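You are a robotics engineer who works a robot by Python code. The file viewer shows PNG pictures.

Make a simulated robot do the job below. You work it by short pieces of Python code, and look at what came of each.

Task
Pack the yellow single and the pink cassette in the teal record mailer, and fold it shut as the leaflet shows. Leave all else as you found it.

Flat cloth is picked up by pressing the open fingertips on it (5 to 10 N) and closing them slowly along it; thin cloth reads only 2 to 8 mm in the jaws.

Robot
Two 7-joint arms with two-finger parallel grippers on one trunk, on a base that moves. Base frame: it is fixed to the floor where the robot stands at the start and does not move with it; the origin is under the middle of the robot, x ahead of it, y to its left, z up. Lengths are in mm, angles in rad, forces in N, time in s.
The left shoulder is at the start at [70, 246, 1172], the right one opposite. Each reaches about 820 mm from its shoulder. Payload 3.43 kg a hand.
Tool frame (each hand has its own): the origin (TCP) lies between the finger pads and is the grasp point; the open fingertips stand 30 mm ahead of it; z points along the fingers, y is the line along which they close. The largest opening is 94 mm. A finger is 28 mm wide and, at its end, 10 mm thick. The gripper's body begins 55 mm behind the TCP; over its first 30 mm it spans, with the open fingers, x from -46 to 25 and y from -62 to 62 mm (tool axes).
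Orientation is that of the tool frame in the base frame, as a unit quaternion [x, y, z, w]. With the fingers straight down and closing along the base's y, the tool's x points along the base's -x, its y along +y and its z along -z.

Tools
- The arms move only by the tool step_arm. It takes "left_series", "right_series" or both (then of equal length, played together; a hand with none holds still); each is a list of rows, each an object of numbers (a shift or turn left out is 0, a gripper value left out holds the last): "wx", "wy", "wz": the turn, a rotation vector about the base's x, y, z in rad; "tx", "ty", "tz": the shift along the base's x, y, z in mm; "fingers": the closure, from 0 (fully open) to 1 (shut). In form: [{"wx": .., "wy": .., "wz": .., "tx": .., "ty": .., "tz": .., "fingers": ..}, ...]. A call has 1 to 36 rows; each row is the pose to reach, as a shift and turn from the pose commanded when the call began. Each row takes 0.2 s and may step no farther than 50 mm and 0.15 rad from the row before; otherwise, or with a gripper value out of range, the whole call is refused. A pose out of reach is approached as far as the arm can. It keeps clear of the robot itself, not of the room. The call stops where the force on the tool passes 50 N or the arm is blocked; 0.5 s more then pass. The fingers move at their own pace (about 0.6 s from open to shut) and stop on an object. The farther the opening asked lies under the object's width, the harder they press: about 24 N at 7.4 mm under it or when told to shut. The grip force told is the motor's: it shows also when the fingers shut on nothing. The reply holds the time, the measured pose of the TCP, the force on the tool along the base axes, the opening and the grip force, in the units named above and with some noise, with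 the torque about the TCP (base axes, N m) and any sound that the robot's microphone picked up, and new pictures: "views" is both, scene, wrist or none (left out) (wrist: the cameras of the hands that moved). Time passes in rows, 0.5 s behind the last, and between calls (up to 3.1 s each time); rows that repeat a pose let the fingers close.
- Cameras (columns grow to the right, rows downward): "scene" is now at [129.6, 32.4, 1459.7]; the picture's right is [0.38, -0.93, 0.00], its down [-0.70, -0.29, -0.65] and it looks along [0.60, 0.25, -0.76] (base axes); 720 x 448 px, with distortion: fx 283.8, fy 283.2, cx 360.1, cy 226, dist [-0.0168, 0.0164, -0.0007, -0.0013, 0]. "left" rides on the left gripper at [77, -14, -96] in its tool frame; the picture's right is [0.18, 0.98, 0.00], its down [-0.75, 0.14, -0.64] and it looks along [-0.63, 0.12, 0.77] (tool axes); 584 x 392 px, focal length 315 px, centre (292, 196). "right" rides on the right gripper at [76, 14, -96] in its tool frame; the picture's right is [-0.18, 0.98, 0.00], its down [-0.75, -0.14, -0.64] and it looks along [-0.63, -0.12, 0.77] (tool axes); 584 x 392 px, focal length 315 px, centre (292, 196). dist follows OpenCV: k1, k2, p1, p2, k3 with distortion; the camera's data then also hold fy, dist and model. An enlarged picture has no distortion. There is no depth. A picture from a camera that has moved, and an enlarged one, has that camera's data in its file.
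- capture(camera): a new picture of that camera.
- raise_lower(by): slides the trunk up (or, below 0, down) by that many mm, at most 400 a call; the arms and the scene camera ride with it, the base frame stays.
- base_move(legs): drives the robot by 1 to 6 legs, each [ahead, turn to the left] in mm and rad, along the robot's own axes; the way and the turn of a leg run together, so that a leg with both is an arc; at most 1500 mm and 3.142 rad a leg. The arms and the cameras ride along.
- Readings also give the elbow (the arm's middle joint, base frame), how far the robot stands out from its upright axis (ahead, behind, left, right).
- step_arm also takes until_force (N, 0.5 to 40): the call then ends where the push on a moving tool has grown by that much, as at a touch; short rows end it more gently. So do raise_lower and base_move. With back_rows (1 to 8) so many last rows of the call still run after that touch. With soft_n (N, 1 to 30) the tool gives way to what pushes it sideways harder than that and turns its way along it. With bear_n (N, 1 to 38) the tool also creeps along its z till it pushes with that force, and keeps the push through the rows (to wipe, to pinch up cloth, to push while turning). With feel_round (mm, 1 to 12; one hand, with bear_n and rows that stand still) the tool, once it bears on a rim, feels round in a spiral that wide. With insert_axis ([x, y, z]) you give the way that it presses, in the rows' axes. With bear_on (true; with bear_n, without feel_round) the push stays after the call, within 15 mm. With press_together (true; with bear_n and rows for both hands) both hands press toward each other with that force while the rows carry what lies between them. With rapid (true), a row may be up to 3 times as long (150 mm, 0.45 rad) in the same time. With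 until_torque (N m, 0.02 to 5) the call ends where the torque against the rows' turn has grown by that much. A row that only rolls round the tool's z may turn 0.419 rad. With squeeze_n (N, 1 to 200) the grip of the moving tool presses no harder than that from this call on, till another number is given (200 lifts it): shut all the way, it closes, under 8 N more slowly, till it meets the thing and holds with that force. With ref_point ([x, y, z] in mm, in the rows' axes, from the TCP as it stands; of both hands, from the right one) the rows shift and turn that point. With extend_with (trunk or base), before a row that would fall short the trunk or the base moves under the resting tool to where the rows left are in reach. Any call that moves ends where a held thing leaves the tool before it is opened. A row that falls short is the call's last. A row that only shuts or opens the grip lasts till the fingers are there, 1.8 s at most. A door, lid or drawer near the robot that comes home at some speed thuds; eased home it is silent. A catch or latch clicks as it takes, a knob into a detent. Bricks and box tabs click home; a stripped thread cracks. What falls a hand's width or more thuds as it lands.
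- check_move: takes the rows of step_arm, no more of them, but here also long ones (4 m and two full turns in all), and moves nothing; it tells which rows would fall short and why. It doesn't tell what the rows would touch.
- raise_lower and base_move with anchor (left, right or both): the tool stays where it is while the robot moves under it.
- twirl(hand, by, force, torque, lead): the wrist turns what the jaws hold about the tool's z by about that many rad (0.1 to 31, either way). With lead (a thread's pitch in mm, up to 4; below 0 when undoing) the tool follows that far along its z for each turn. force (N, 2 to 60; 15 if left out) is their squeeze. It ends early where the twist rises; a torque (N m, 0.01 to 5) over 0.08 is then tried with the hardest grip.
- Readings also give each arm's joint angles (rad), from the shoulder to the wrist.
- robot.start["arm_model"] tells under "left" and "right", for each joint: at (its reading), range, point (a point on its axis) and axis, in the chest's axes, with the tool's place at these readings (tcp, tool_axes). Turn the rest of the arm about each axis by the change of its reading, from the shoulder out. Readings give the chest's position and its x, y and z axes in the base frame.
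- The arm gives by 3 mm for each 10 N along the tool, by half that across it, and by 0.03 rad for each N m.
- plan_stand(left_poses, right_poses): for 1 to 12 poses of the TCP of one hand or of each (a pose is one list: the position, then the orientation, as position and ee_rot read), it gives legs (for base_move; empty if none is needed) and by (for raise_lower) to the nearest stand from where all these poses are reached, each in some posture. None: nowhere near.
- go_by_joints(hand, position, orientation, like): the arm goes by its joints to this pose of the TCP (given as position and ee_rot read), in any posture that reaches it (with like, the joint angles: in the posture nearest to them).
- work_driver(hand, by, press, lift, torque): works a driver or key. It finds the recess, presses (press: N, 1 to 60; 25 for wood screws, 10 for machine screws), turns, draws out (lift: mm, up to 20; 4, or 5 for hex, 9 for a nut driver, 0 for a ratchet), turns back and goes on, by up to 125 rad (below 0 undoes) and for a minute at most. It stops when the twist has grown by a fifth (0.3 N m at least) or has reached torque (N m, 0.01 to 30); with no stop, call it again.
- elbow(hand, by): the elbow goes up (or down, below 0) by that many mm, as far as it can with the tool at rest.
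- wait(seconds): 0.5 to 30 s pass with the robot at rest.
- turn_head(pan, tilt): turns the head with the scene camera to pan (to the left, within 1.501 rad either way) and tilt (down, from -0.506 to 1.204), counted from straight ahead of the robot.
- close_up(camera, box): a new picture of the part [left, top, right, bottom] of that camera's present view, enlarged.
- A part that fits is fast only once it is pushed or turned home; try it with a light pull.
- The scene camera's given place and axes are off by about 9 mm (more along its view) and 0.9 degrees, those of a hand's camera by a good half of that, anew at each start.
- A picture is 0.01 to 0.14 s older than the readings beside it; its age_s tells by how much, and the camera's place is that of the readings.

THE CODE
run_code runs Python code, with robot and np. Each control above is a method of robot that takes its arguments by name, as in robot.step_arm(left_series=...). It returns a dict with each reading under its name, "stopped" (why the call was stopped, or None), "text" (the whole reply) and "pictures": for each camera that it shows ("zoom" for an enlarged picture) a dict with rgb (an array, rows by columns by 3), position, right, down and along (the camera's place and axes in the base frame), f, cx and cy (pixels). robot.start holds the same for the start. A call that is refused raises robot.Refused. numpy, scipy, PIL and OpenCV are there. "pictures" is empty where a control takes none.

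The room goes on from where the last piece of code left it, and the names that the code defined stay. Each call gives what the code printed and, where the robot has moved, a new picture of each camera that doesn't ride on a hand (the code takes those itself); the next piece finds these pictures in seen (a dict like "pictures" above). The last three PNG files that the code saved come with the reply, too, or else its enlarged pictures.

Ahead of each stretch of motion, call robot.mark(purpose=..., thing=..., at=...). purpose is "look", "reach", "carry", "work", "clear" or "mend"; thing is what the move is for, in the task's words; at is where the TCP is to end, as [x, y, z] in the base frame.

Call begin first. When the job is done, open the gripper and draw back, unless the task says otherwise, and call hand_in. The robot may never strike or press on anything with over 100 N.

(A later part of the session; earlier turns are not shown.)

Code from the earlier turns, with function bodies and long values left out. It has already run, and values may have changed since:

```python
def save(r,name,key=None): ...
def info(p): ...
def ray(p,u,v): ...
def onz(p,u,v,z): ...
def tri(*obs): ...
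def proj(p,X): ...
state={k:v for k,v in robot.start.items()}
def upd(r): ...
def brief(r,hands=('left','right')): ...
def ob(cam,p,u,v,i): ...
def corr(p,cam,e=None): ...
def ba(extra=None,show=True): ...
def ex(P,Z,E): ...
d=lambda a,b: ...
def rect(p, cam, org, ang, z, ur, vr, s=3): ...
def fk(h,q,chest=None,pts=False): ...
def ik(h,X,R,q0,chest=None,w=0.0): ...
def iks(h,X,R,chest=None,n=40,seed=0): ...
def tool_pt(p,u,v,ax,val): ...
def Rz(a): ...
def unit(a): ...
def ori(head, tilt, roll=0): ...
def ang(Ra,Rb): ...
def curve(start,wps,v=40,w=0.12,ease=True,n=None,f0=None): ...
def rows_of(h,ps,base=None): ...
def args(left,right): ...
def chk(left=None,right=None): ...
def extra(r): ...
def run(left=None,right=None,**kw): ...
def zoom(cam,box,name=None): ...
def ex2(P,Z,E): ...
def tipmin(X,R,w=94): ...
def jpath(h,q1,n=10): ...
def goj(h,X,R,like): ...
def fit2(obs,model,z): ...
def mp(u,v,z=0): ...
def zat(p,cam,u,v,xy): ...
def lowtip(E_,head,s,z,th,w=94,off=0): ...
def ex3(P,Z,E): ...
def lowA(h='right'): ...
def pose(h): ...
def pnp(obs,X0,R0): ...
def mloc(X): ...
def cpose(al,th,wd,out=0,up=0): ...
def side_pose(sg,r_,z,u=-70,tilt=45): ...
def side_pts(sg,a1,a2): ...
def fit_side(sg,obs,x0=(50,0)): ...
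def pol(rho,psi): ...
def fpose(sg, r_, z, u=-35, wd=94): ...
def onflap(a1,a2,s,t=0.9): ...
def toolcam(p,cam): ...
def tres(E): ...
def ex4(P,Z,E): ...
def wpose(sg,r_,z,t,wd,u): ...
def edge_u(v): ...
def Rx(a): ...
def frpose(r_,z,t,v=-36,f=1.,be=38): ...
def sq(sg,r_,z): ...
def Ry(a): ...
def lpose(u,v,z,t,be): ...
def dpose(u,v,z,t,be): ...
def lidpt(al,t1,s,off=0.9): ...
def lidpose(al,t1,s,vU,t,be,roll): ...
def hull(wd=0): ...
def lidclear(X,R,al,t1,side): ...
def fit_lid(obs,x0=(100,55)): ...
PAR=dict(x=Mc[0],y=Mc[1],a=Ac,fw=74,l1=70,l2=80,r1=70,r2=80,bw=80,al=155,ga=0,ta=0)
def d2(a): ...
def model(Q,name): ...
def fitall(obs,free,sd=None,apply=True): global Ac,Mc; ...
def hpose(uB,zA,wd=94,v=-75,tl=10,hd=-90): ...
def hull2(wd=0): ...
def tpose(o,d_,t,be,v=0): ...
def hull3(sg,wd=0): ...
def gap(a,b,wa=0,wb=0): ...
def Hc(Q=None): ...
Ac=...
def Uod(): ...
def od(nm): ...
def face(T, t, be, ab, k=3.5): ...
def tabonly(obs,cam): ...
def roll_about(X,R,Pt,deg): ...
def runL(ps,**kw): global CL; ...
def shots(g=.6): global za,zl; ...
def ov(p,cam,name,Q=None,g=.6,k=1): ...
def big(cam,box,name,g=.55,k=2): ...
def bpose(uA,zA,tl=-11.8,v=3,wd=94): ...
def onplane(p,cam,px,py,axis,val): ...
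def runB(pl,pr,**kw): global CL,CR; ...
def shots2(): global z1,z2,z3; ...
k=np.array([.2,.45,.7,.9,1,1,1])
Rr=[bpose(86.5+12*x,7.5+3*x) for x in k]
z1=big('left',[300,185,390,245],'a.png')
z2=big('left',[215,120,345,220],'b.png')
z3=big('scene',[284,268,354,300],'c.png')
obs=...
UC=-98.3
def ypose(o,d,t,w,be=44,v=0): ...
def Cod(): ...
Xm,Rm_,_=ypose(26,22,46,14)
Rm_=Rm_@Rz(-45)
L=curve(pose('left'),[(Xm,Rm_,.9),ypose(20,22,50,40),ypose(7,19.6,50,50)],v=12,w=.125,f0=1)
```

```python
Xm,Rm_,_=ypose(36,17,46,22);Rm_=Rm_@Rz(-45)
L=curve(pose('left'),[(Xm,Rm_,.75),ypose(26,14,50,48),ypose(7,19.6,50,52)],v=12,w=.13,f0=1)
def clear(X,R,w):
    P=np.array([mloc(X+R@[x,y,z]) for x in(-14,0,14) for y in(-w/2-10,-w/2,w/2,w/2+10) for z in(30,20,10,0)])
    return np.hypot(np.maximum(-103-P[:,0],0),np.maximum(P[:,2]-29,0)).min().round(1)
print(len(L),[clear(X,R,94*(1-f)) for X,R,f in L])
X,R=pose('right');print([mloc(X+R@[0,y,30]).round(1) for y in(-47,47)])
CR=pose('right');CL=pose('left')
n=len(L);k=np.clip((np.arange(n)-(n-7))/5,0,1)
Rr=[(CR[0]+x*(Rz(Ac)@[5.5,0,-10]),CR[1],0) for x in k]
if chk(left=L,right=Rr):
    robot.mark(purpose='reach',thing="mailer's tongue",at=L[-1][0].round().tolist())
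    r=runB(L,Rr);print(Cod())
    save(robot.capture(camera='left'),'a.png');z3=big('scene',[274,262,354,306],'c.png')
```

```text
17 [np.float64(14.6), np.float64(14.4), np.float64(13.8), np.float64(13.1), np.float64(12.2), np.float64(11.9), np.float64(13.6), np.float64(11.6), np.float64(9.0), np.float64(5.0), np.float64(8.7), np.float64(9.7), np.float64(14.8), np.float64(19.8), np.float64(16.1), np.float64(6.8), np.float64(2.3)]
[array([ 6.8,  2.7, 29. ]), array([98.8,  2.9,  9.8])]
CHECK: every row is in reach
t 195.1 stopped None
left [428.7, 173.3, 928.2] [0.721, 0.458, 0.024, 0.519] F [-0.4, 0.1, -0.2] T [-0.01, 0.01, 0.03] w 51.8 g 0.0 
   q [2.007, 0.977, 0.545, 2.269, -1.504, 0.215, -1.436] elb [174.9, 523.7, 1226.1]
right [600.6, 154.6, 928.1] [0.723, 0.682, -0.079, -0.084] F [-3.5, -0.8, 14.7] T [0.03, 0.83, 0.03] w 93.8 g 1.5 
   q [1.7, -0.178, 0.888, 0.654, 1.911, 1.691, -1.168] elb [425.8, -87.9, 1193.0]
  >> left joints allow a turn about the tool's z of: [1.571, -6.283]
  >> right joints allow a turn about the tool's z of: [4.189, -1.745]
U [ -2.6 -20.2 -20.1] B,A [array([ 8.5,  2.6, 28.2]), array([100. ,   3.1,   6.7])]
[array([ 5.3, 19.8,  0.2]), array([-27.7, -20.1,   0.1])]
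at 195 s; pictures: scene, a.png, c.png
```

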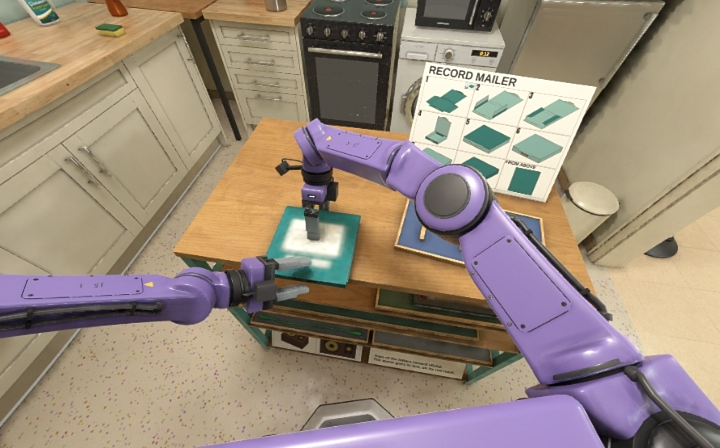

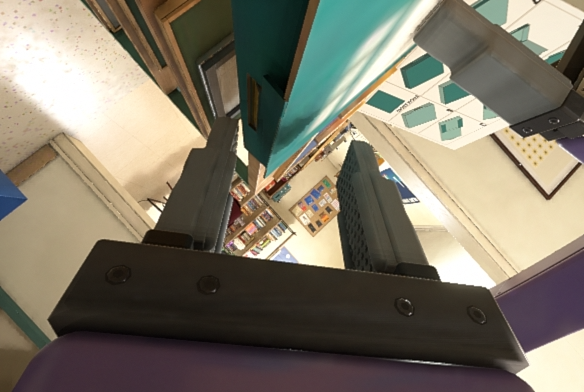

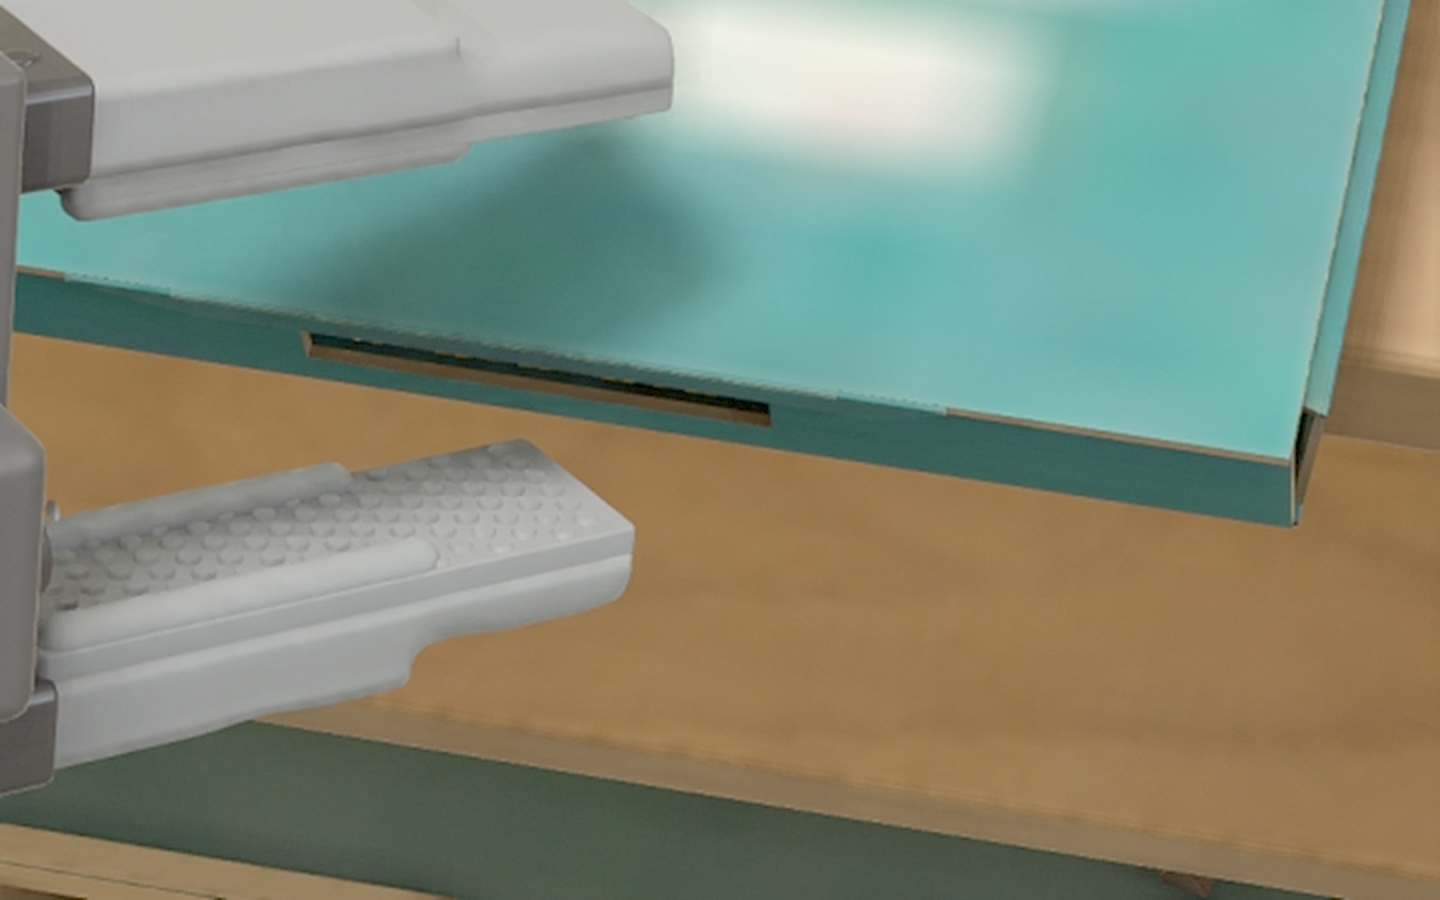

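```python
z1=big('left',[185,50,335,180],'a.png')
obs=[('s',z3,385.5,213,('F',5,-30,.9)),('s',z3,153,178,('F',5,30,.9)),('s',z3,646,263,('F',0,-96.5,.9)),('s',z3,645,229,('D',196.3,-96.5,.9)),('s',z3,473,204,('D',196.3,-53,.9))]
fitall(obs,['x','y','a','fw','bw'],dict(x=6,y=3,a=1,fw=2,bw=2),apply=False)
X,R=pose('left');w=state['left_width']
for pt in([14,-w/2,30],[-14,-w/2,30]): print(2*proj(corr(z3,'s'),X+R@pt)[0],2*proj(corr(z1,'l'),X+R@pt)[0])
ov(z1,'l','b.png',k=2)
```

```text
{'x': 539.9, 'y': 156.2, 'a': -3.5, 'fw': 88.4, 'bw': 95.2} res mm [ 0.6  0.5  0.6  0.1  1.   0.3 -0.3 -0.1 -1.8 -0.8]
[525.25 425.05] [476.28 382.71]
[638.73 516.53] [446.01 690.22]
at 195 s; pictures: a.png, b.png
```

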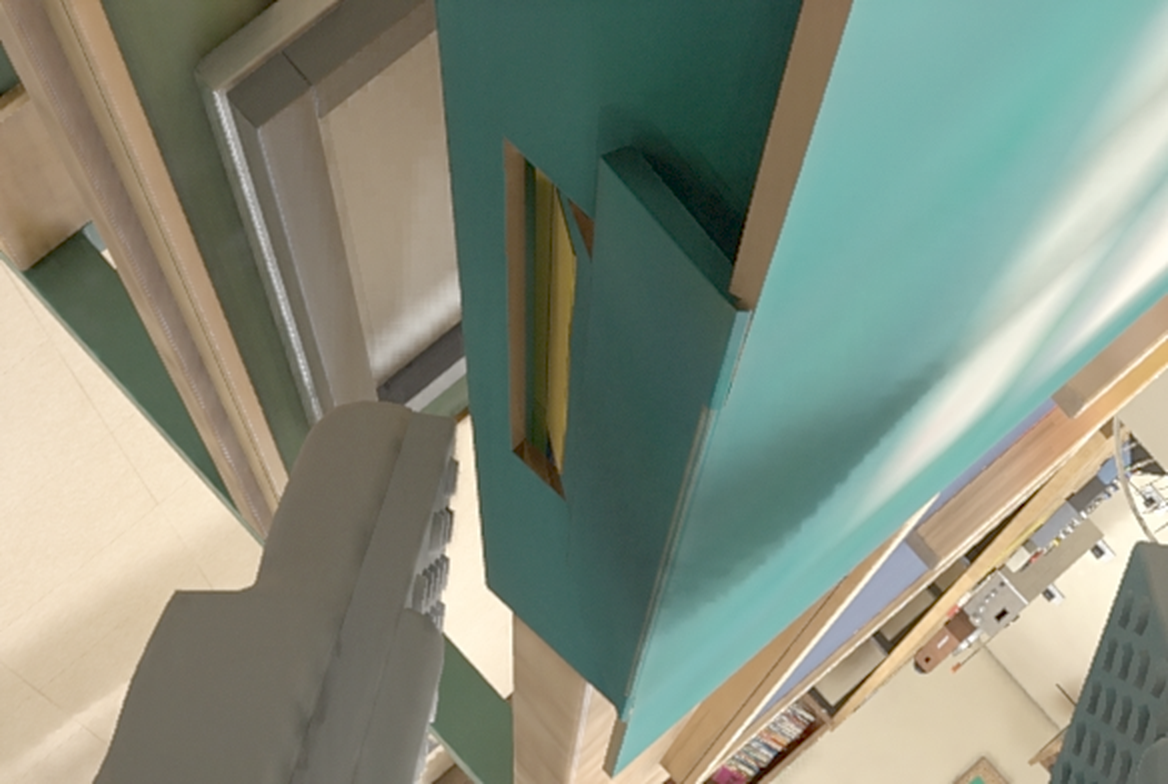

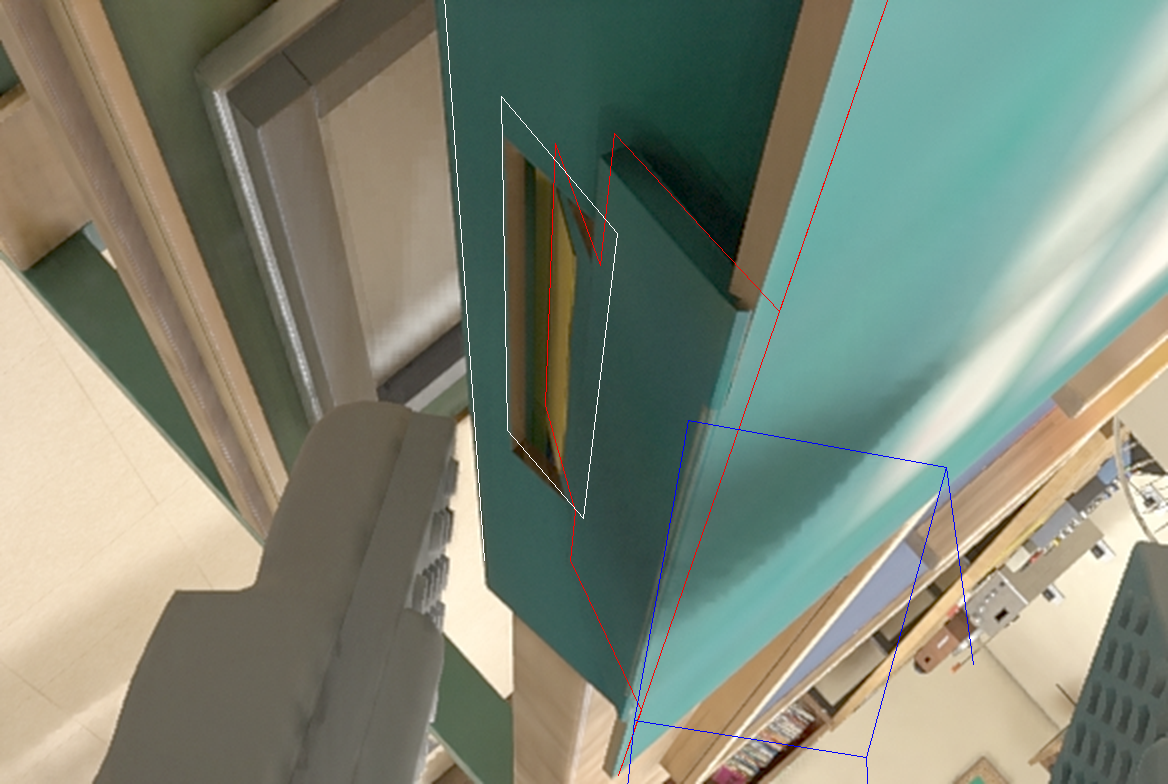

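```python
W=[(3,18.8,50),(0,18.6,50),(-2.5,18.2,50),(-5,17.5,51),(-7.5,16.6,52),(-10,15.6,53)]
L=[ypose(o,d,t,52) for o,d,t in W];L+=[L[-1]]
robot.mark(purpose='work',thing="mailer's tongue",at=ypose(-4,18,53,52)[0].round().tolist())
r=runL(L,until_force=22);print(Cod())
def shots3():
    global z1,z3
    z1=big('left',[195,55,315,165],'a.png');z3=big('scene',[274,262,354,306],'c.png')
shots3()
```

```text
t 196.8 stopped None
left [440.5, 172.8, 929.8] [0.72, 0.45, 0.035, 0.528] F [-8.7, 1.3, -4.5] T [0.04, 0.38, -0.08] w 53.8 g 3.9 
   q [1.976, 0.958, 0.576, 2.238, -1.518, 0.239, -1.447] elb [182.4, 521.4, 1224.7]
  >> left joints allow a turn about the tool's z of: [1.571, -6.283]
U [-13.8 -21.7 -20.2] right F [4.4, -0.2, 15.2]
[array([-6.6, 19.4,  0. ]), array([-39.5, -23.1,   0. ])]
at 197 s; pictures: scene, a.png, c.png
```

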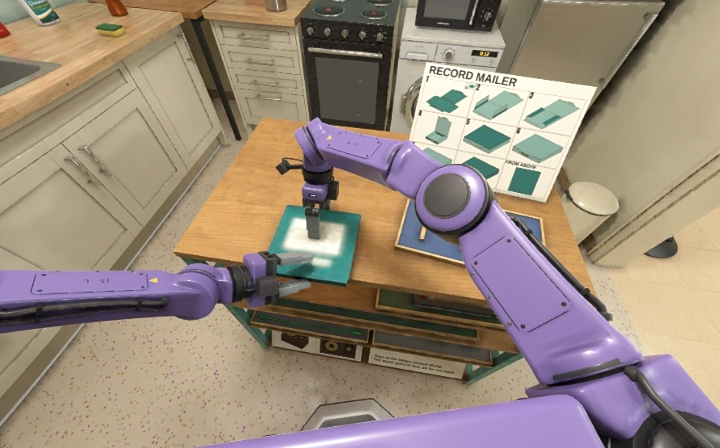

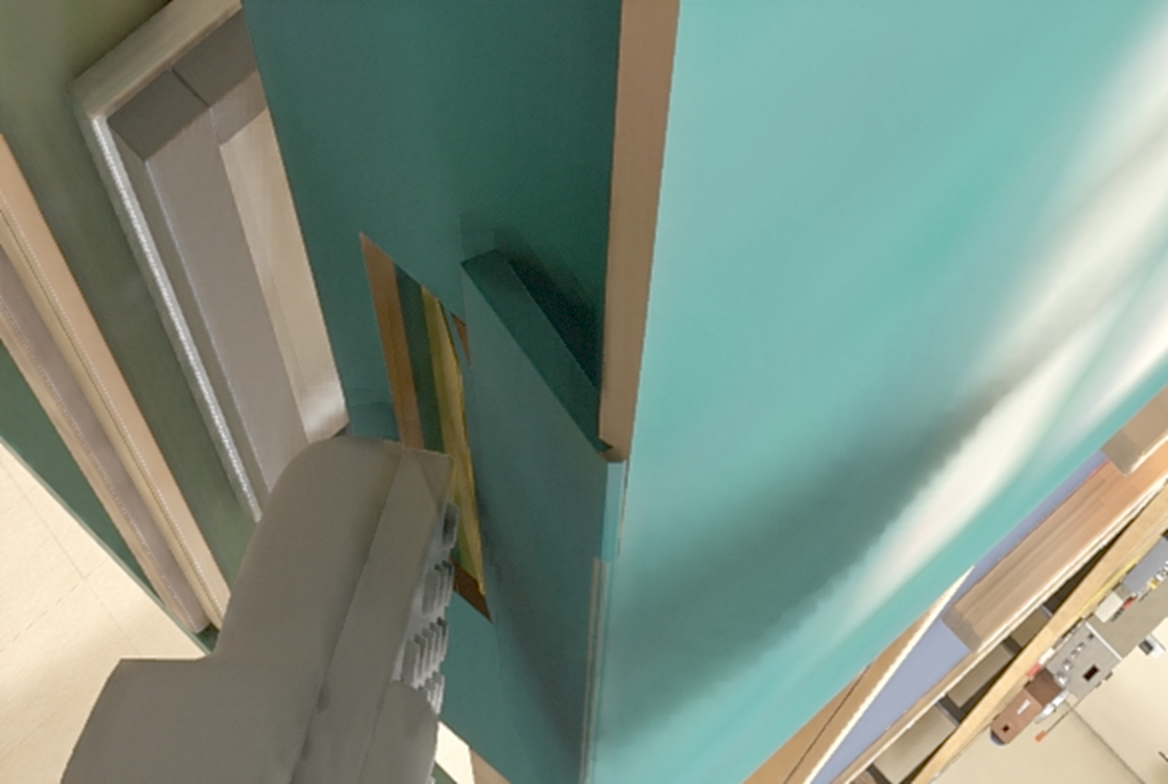

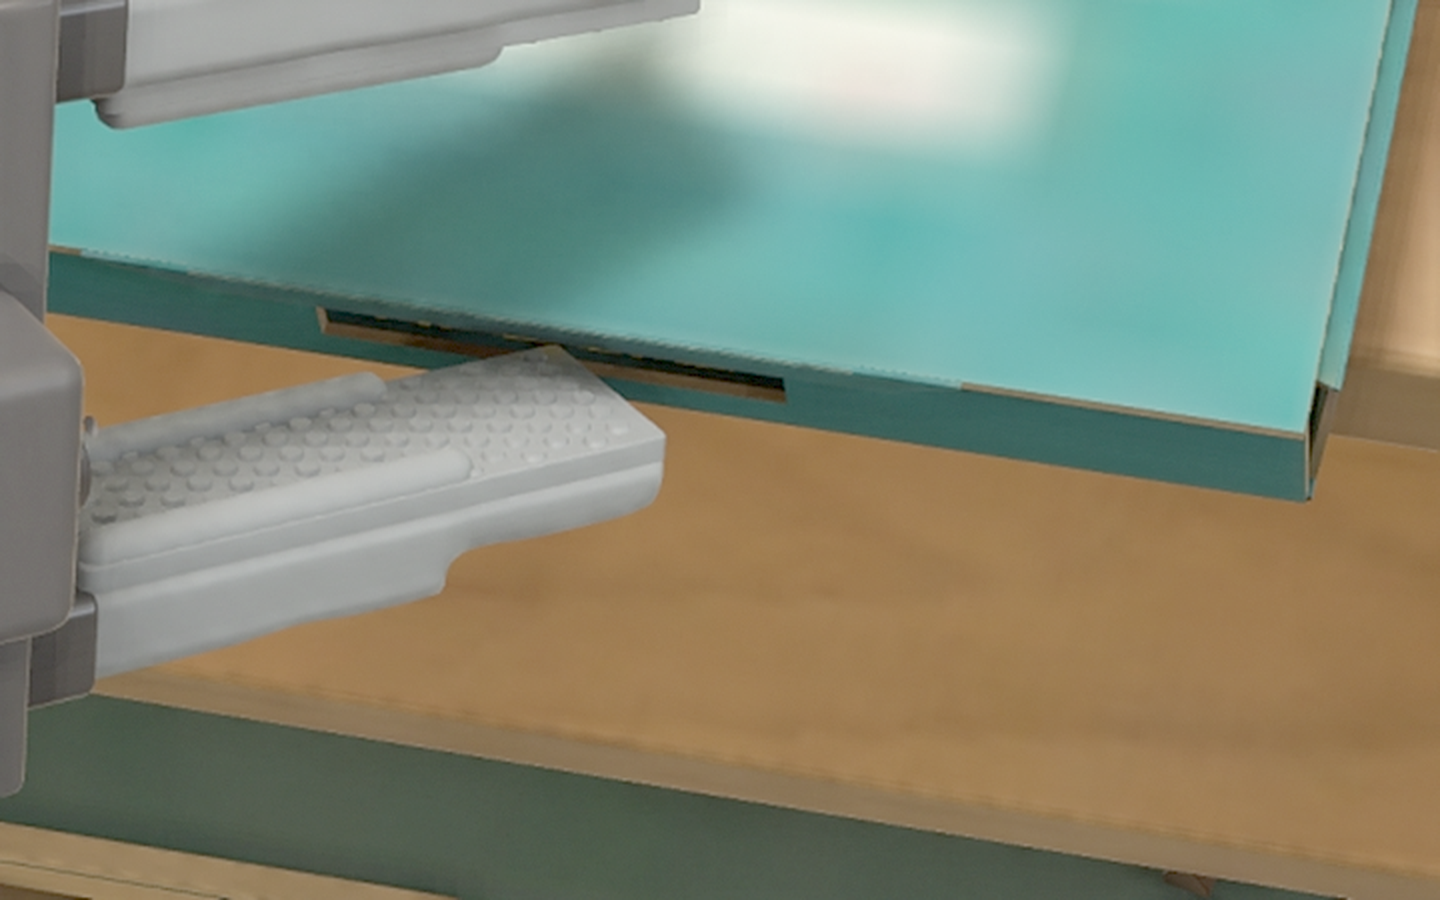

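```python
k=np.array([.2,.4,.6,.8,1,1,1]);C0=CR
L=[ypose(-10-6*x,15.6-3.4*x,53+2*x,52) for x in k]
Rr=[(C0[0]+x*(Rz(Ac)@[-1,0,-5]),C0[1],0) for x in k]
robot.mark(purpose='work',thing="mailer's tongue",at=ypose(-8,17,55,52)[0].round().tolist())
r=runB(L,Rr);print(Cod());shots3()
```

```text
t 198.3 stopped None
left [442.6, 172.0, 931.6] [0.722, 0.443, 0.041, 0.53] F [-14.0, 2.0, -10.0] T [0.19, 0.69, -0.16] w 55.4 g 8.9 
   q [1.974, 0.951, 0.579, 2.234, -1.491, 0.25, -1.496] elb [184.8, 519.5, 1224.2]
right [604.6, 152.8, 928.4] [0.723, 0.681, -0.074, -0.083] F [10.5, 2.7, 23.8] T [0.02, 0.88, 0.09] w 93.2 g 0.4 
   q [1.696, -0.176, 0.887, 0.642, 1.908, 1.691, -1.178] elb [425.8, -87.9, 1193.0]
  >> left joints allow a turn about the tool's z of: [1.396, -6.283]
  >> right joints allow a turn about the tool's z of: [4.189, -1.745]
U [-15.6 -23.4 -20.7] B,A [array([12.5,  1.3, 28.2]), array([104.1,   1.7,   7.4])]
[array([-8.8, 18.3, -0.2]), array([-41.9, -26.1,  -0.7])]
at 198 s; pictures: scene, a.png, c.png
```

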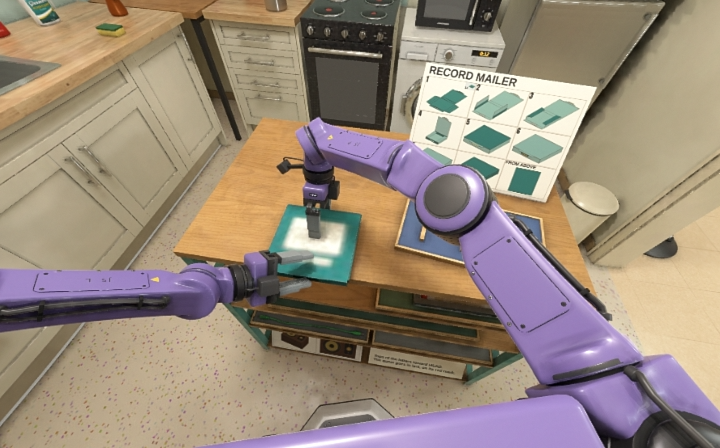

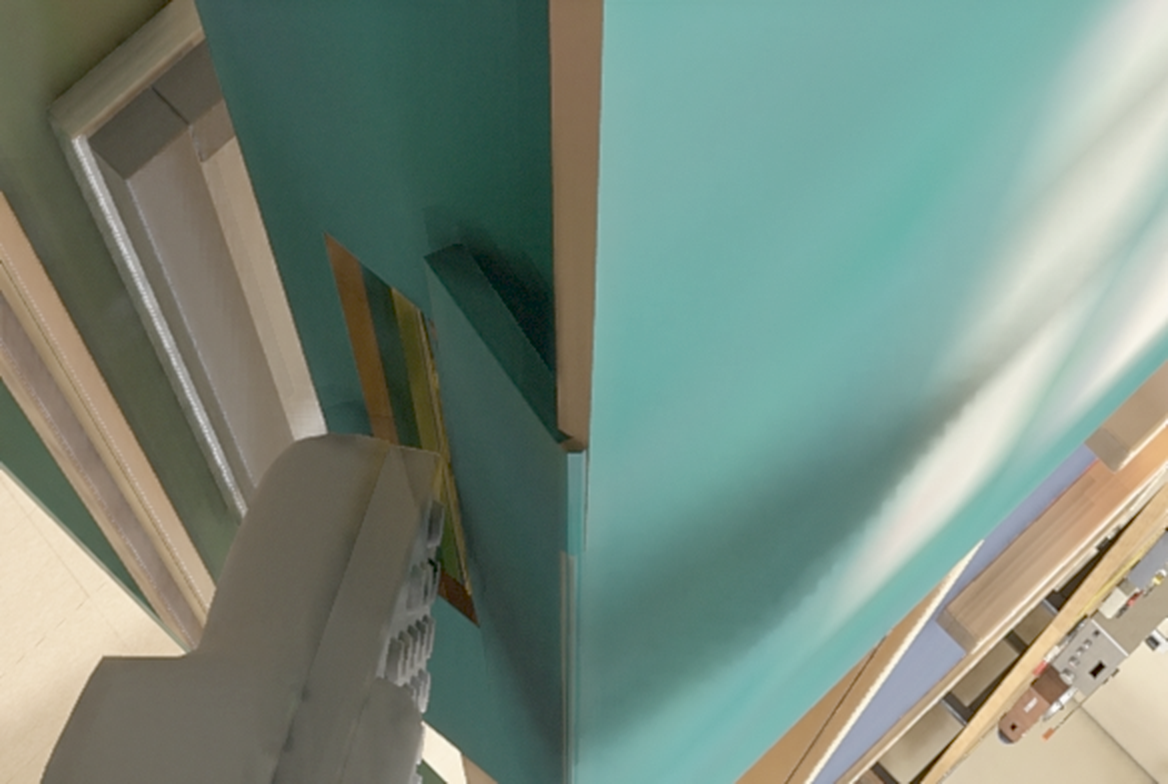

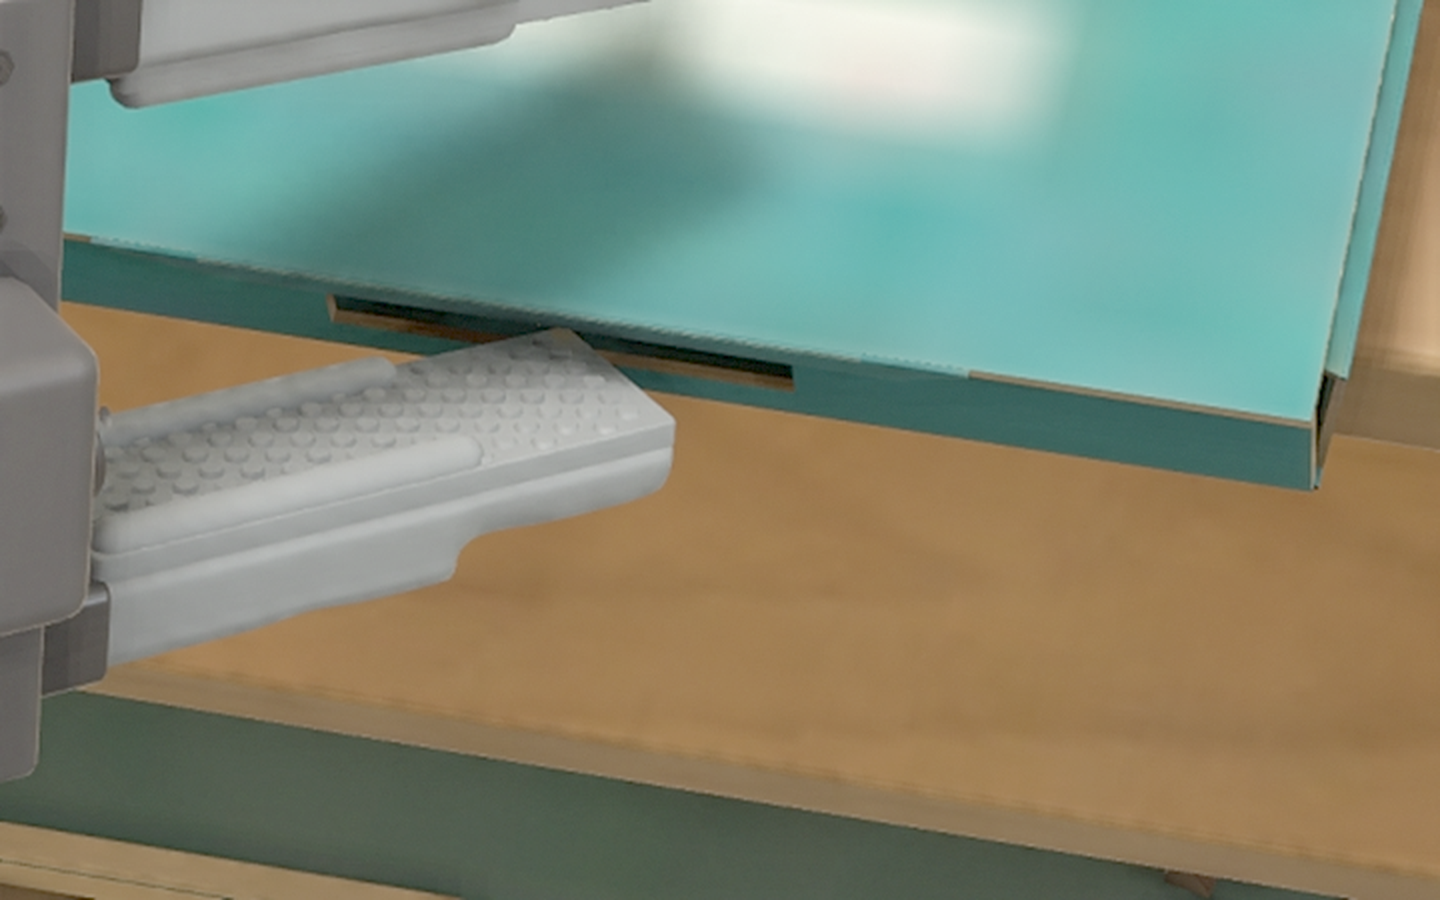

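```python
def line(F,T):
    X,R=pose('left');F=np.array(F,float);T=np.array(T)*1000;r0=np.cross(F,T)/(F@F);dv=F/np.linalg.norm(F)
    a=R.T@r0;b=R.T@dv;w=state['left_width']
    for z in (26,28,30,32): s=(z-a[2])/b[2];print((a+s*b+[0,w/2,0]).round(1),end=' ')
    print(' dir',b.round(2))
    for y in (0,-3,-6): s=(y-w/2-a[1])/b[1];print((a+s*b+[0,w/2,0]).round(1),end=' ')
    print()
line(r['left_wrist_force'],r['left_torque']);line([-8.7,1.3,-4.5],[.04,.38,-.08])
z2=big('left',[215,85,290,155],'a.png',g=.45)
print(mloc(corr(z2,'l')['position']))
```

```text
[ 10.8 -22.7  26. ] [ 12.1 -15.4  28. ] [13.4 -8.1 30. ] [14.8 -0.8 32. ]  dir [-0.17 -0.95 -0.26]
[14.9  0.  32.2] [14.4 -3.  31.4] [13.8 -6.  30.6] 
[15.  0. 26.] [16.4  4.9 28. ] [17.8  9.9 30. ] [19.2 14.8 32. ]  dir [-0.26 -0.9  -0.36]
[15.  0. 26.] [14.1 -3.  24.8] [13.3 -6.  23.6] 
[-119.68  138.33   48.99]
at 198 s; pictures: a.png
```

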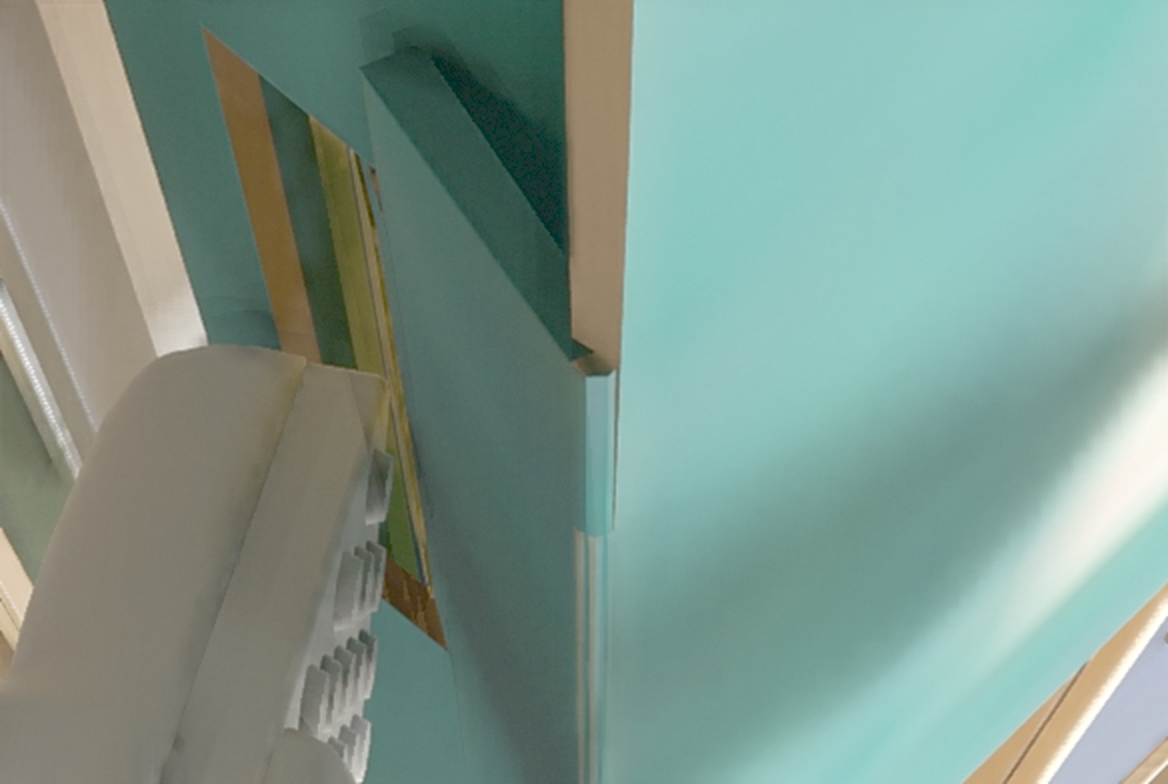

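```python
def yp(o,d,t,w,wc=None,be=44):
    X,R,f=ypose(o,d,t,w,be);return X,R,(f if wc is None else 1-wc/94)
W=[(-13,13.5,56,48),(-10,14.8,58,44),(-8,15.5,61,40),(-7,15.8,64,36),(-6.6,16,66,32),(-6.4,16,68,28),(-6.2,16,70,24),(-6.2,16.2,72,21,20.5),(-6.3,16.2,72,20,17),(-6.6,16,72,19,13.5),(-7,15.6,72,18,10),(-7,15.6,72,18,10),(-7,15.6,72,18,10)]
L=[yp(*x) for x in W];C0=CR
Rr=[(C0[0]+min(1,(i+1)/4)*(Rz(Ac)@[1,0,2]),C0[1],0) for i in range(len(L))]
if chk(left=L,right=Rr):
    robot.mark(purpose='work',thing="mailer's tongue",at=L[-1][0].round().tolist())
    r=runB(L,Rr);print(Cod())
    z1=big('left',[225,60,345,170],'a.png',g=.5);z3=big('scene',[274,262,354,306],'c.png')
```

```text
CHECK: every row is in reach
t 201.9 stopped None
left [422.0, 174.3, 911.1] [0.699, 0.353, 0.149, 0.604] F [-4.2, -0.5, 0.5] T [-0.02, 0.15, -0.06] w 16.3 g 24.5 
   q [1.745, 1.014, 0.592, 2.224, -1.679, 0.607, -1.93] elb [174.3, 529.8, 1179.8]
right [604.6, 152.3, 928.1] [0.724, 0.68, -0.075, -0.084] F [6.2, 1.5, 21.0] T [-0.02, 0.94, 0.02] w 94.0 g 1.7 
   q [1.693, -0.178, 0.887, 0.635, 1.908, 1.696, -1.18] elb [426.9, -88.6, 1190.0]
  >> left joints allow a turn about the tool's z of: [1.047, -4.887]
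  >> right joints allow a turn about the tool's z of: [4.189, -1.745]
U [  5.6  -7.7 -20.1] B,A [array([12.9,  0.9, 27.3]), array([104.5,   1. ,   6.2])]
[array([-7.2, 15.7, -0.1]), array([-12.4,   0.2,  -0.1])]
at 202 s; pictures: scene, a.png, c.png
```

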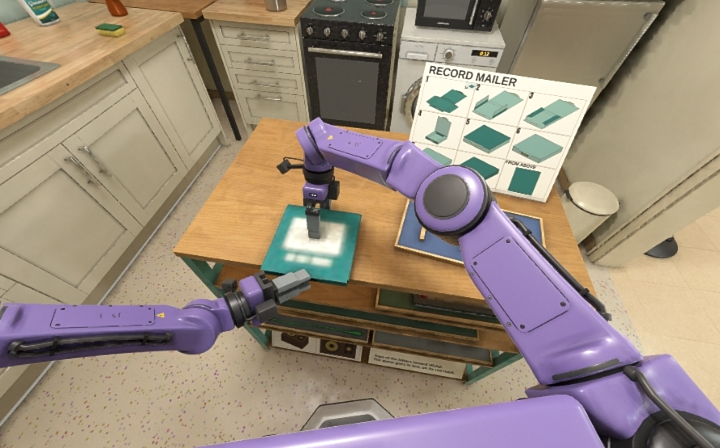

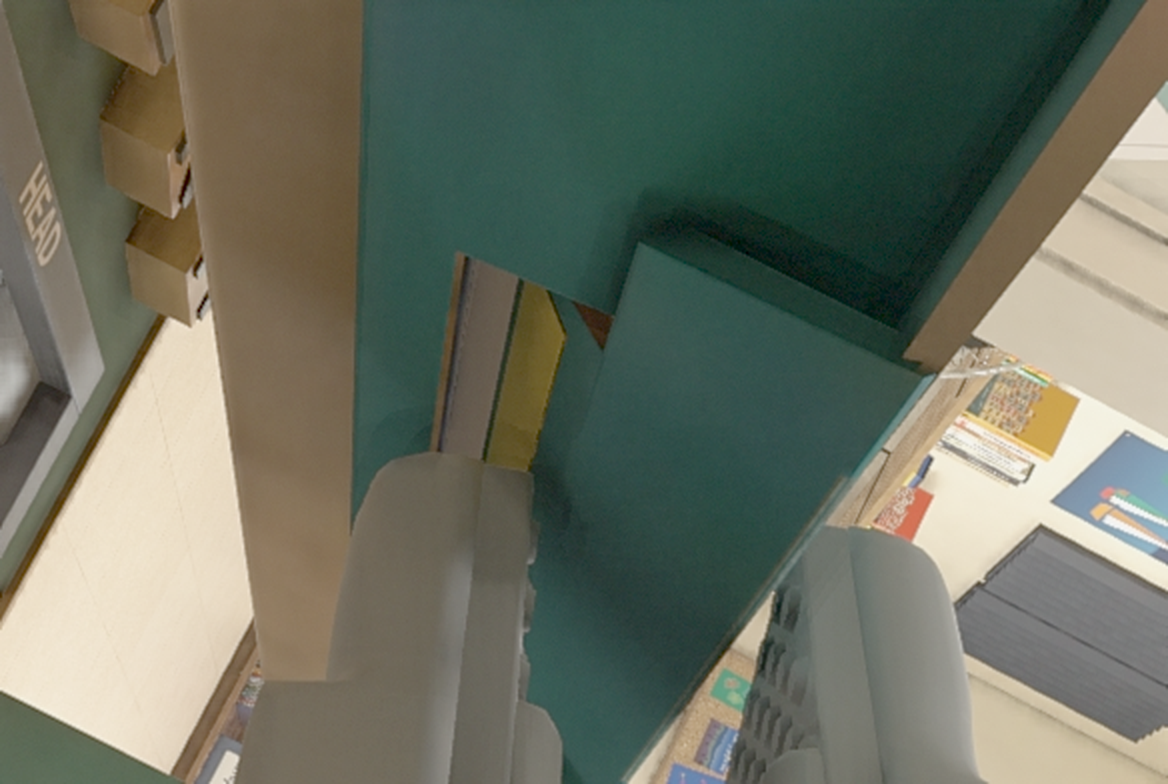

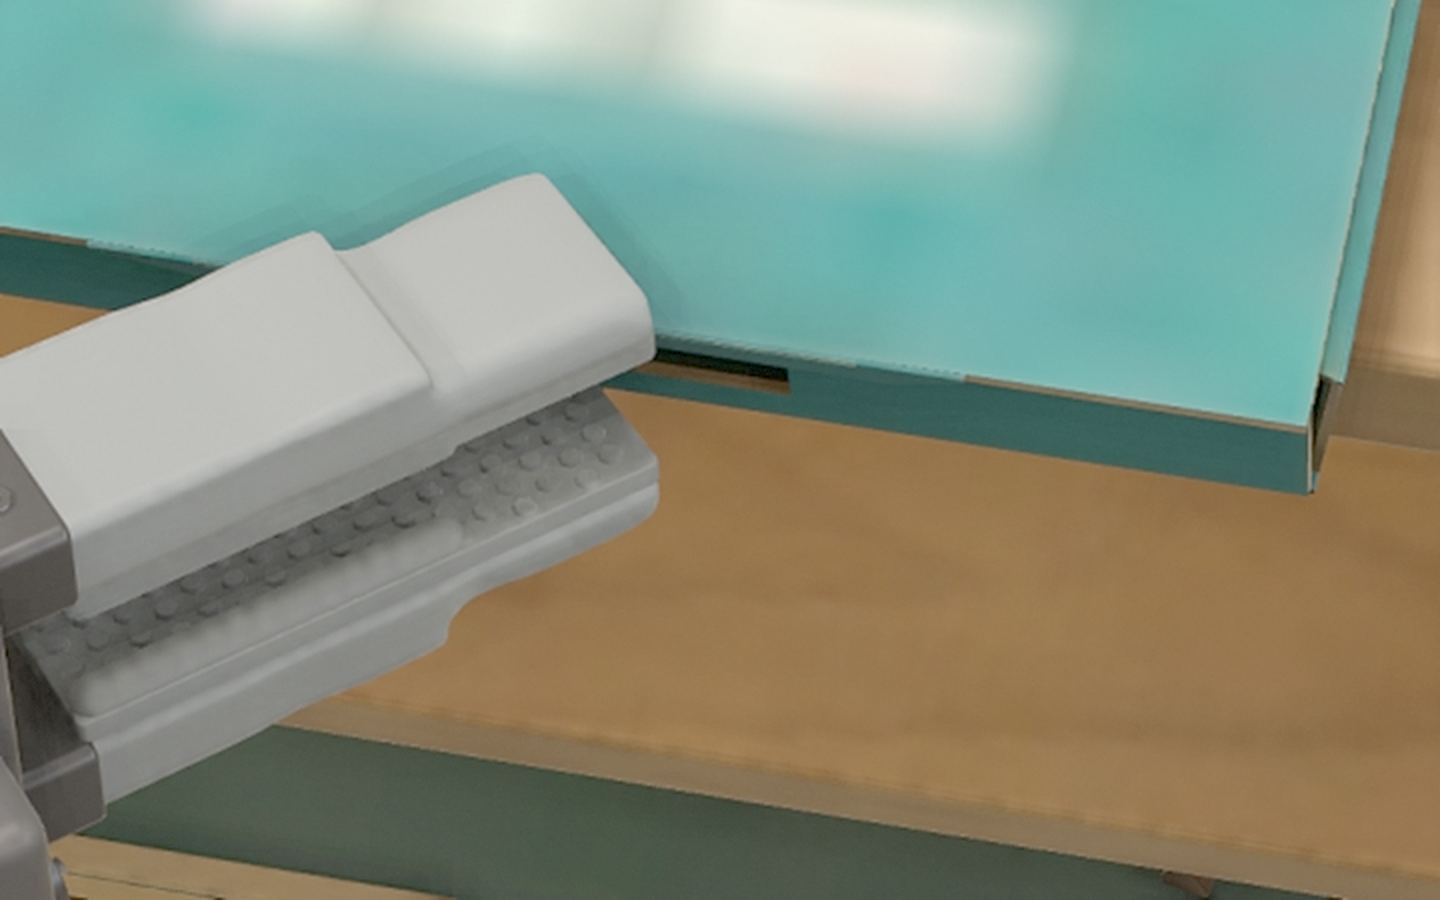

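```python
z1=big('left',[235,80,315,140],'a.png',g=.5)
r=upd(robot.wait(seconds=3));brief(r,['left']);extra(r);print(Cod())
z2=big('left',[235,80,315,140],'b.png',g=.5);print(mloc(corr(z2,'l')['position']))
```

```text
t 204.9 stopped None
left [421.9, 174.2, 911.1] [0.699, 0.353, 0.149, 0.604] F [-5.1, 0.4, -0.1] T [0.04, 0.19, -0.11] w 16.2 g 24.0 
   q [1.745, 1.014, 0.592, 2.224, -1.681, 0.607, -1.929] elb [174.3, 529.8, 1179.8]
[array([-7.1, 15.6, -0.2]), array([-12.2,   0.2,  -0.2])]
[-138.5   139.41   20.66]
at 205 s; pictures: scene, a.png, b.png
```

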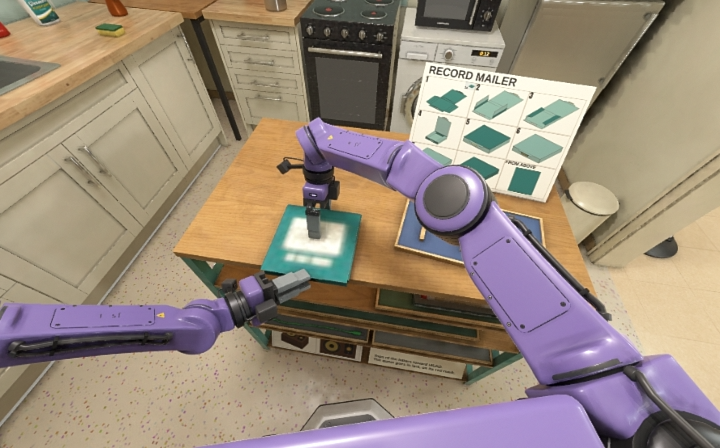

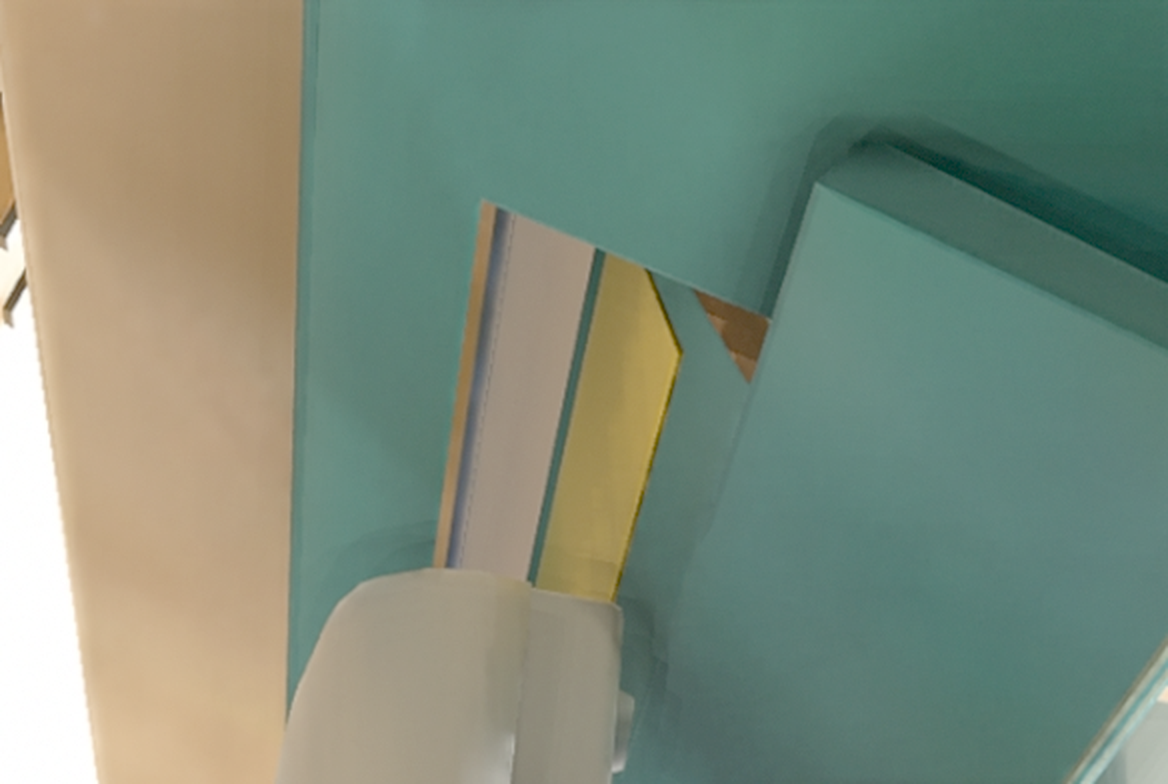

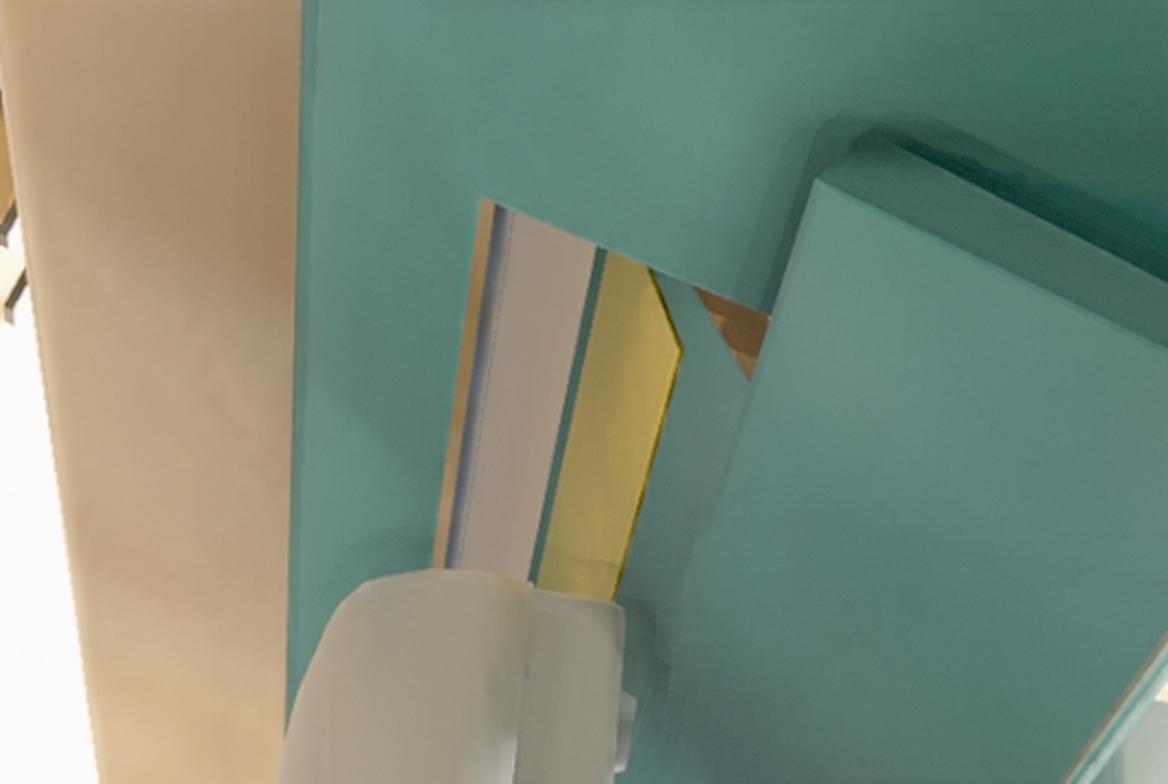

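```python
W=[(-6,16.5,72,20),(-4,16.8,72,21),(0,16,72,21),(6,15.5,73,21),(11,16.5,74,21),(12.5,20,75,21),(11,22.6,75,21),(9.5,22.8,75,21)]
L=[yp(*x) for x in W];C0=CR
Rr=curve(CR,[bpose(102.5,7,-15)],n=len(L),f0=0)
if chk(left=L,right=Rr):
    robot.mark(purpose='mend',thing="mailer's closing flap",at=L[-1][0].round().tolist())
    r=runB(L,Rr);print(Cod())
    z1=big('left',[235,50,385,160],'a.png',g=.5);z3=big('scene',[274,262,354,306],'c.png')
```

```text
CHECK: every row is in reach
t 207.8 stopped None
left [405.8, 175.5, 902.3] [0.693, 0.336, 0.17, 0.615] F [0.8, 0.2, -0.5] T [0.02, -0.02, 0.02] w 20.8 g 0.1 
   q [1.689, 1.044, 0.576, 2.239, -1.751, 0.684, -2.023] elb [168.3, 532.1, 1168.6]
right [604.3, 153.3, 929.7] [0.723, 0.678, -0.091, -0.096] F [-0.4, -0.4, -0.1] T [0.0, -0.01, -0.03] w 93.0 g 0.1 
   q [1.67, -0.211, 0.878, 0.555, 1.904, 1.775, -1.243] elb [421.2, -80.9, 1180.5]
  >> left joints allow a turn about the tool's z of: [1.047, -5.061]
  >> right joints allow a turn about the tool's z of: [4.363, -1.745]
U [ 23.2  -0.7 -19.9] B,A [array([10.8,  2. , 32. ]), array([101.5,   1.9,   7.4])]
[array([ 9.6, 24. ,  0.2]), array([4.3, 3.9, 0.2])]
at 208 s; pictures: scene, a.png, c.png
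```

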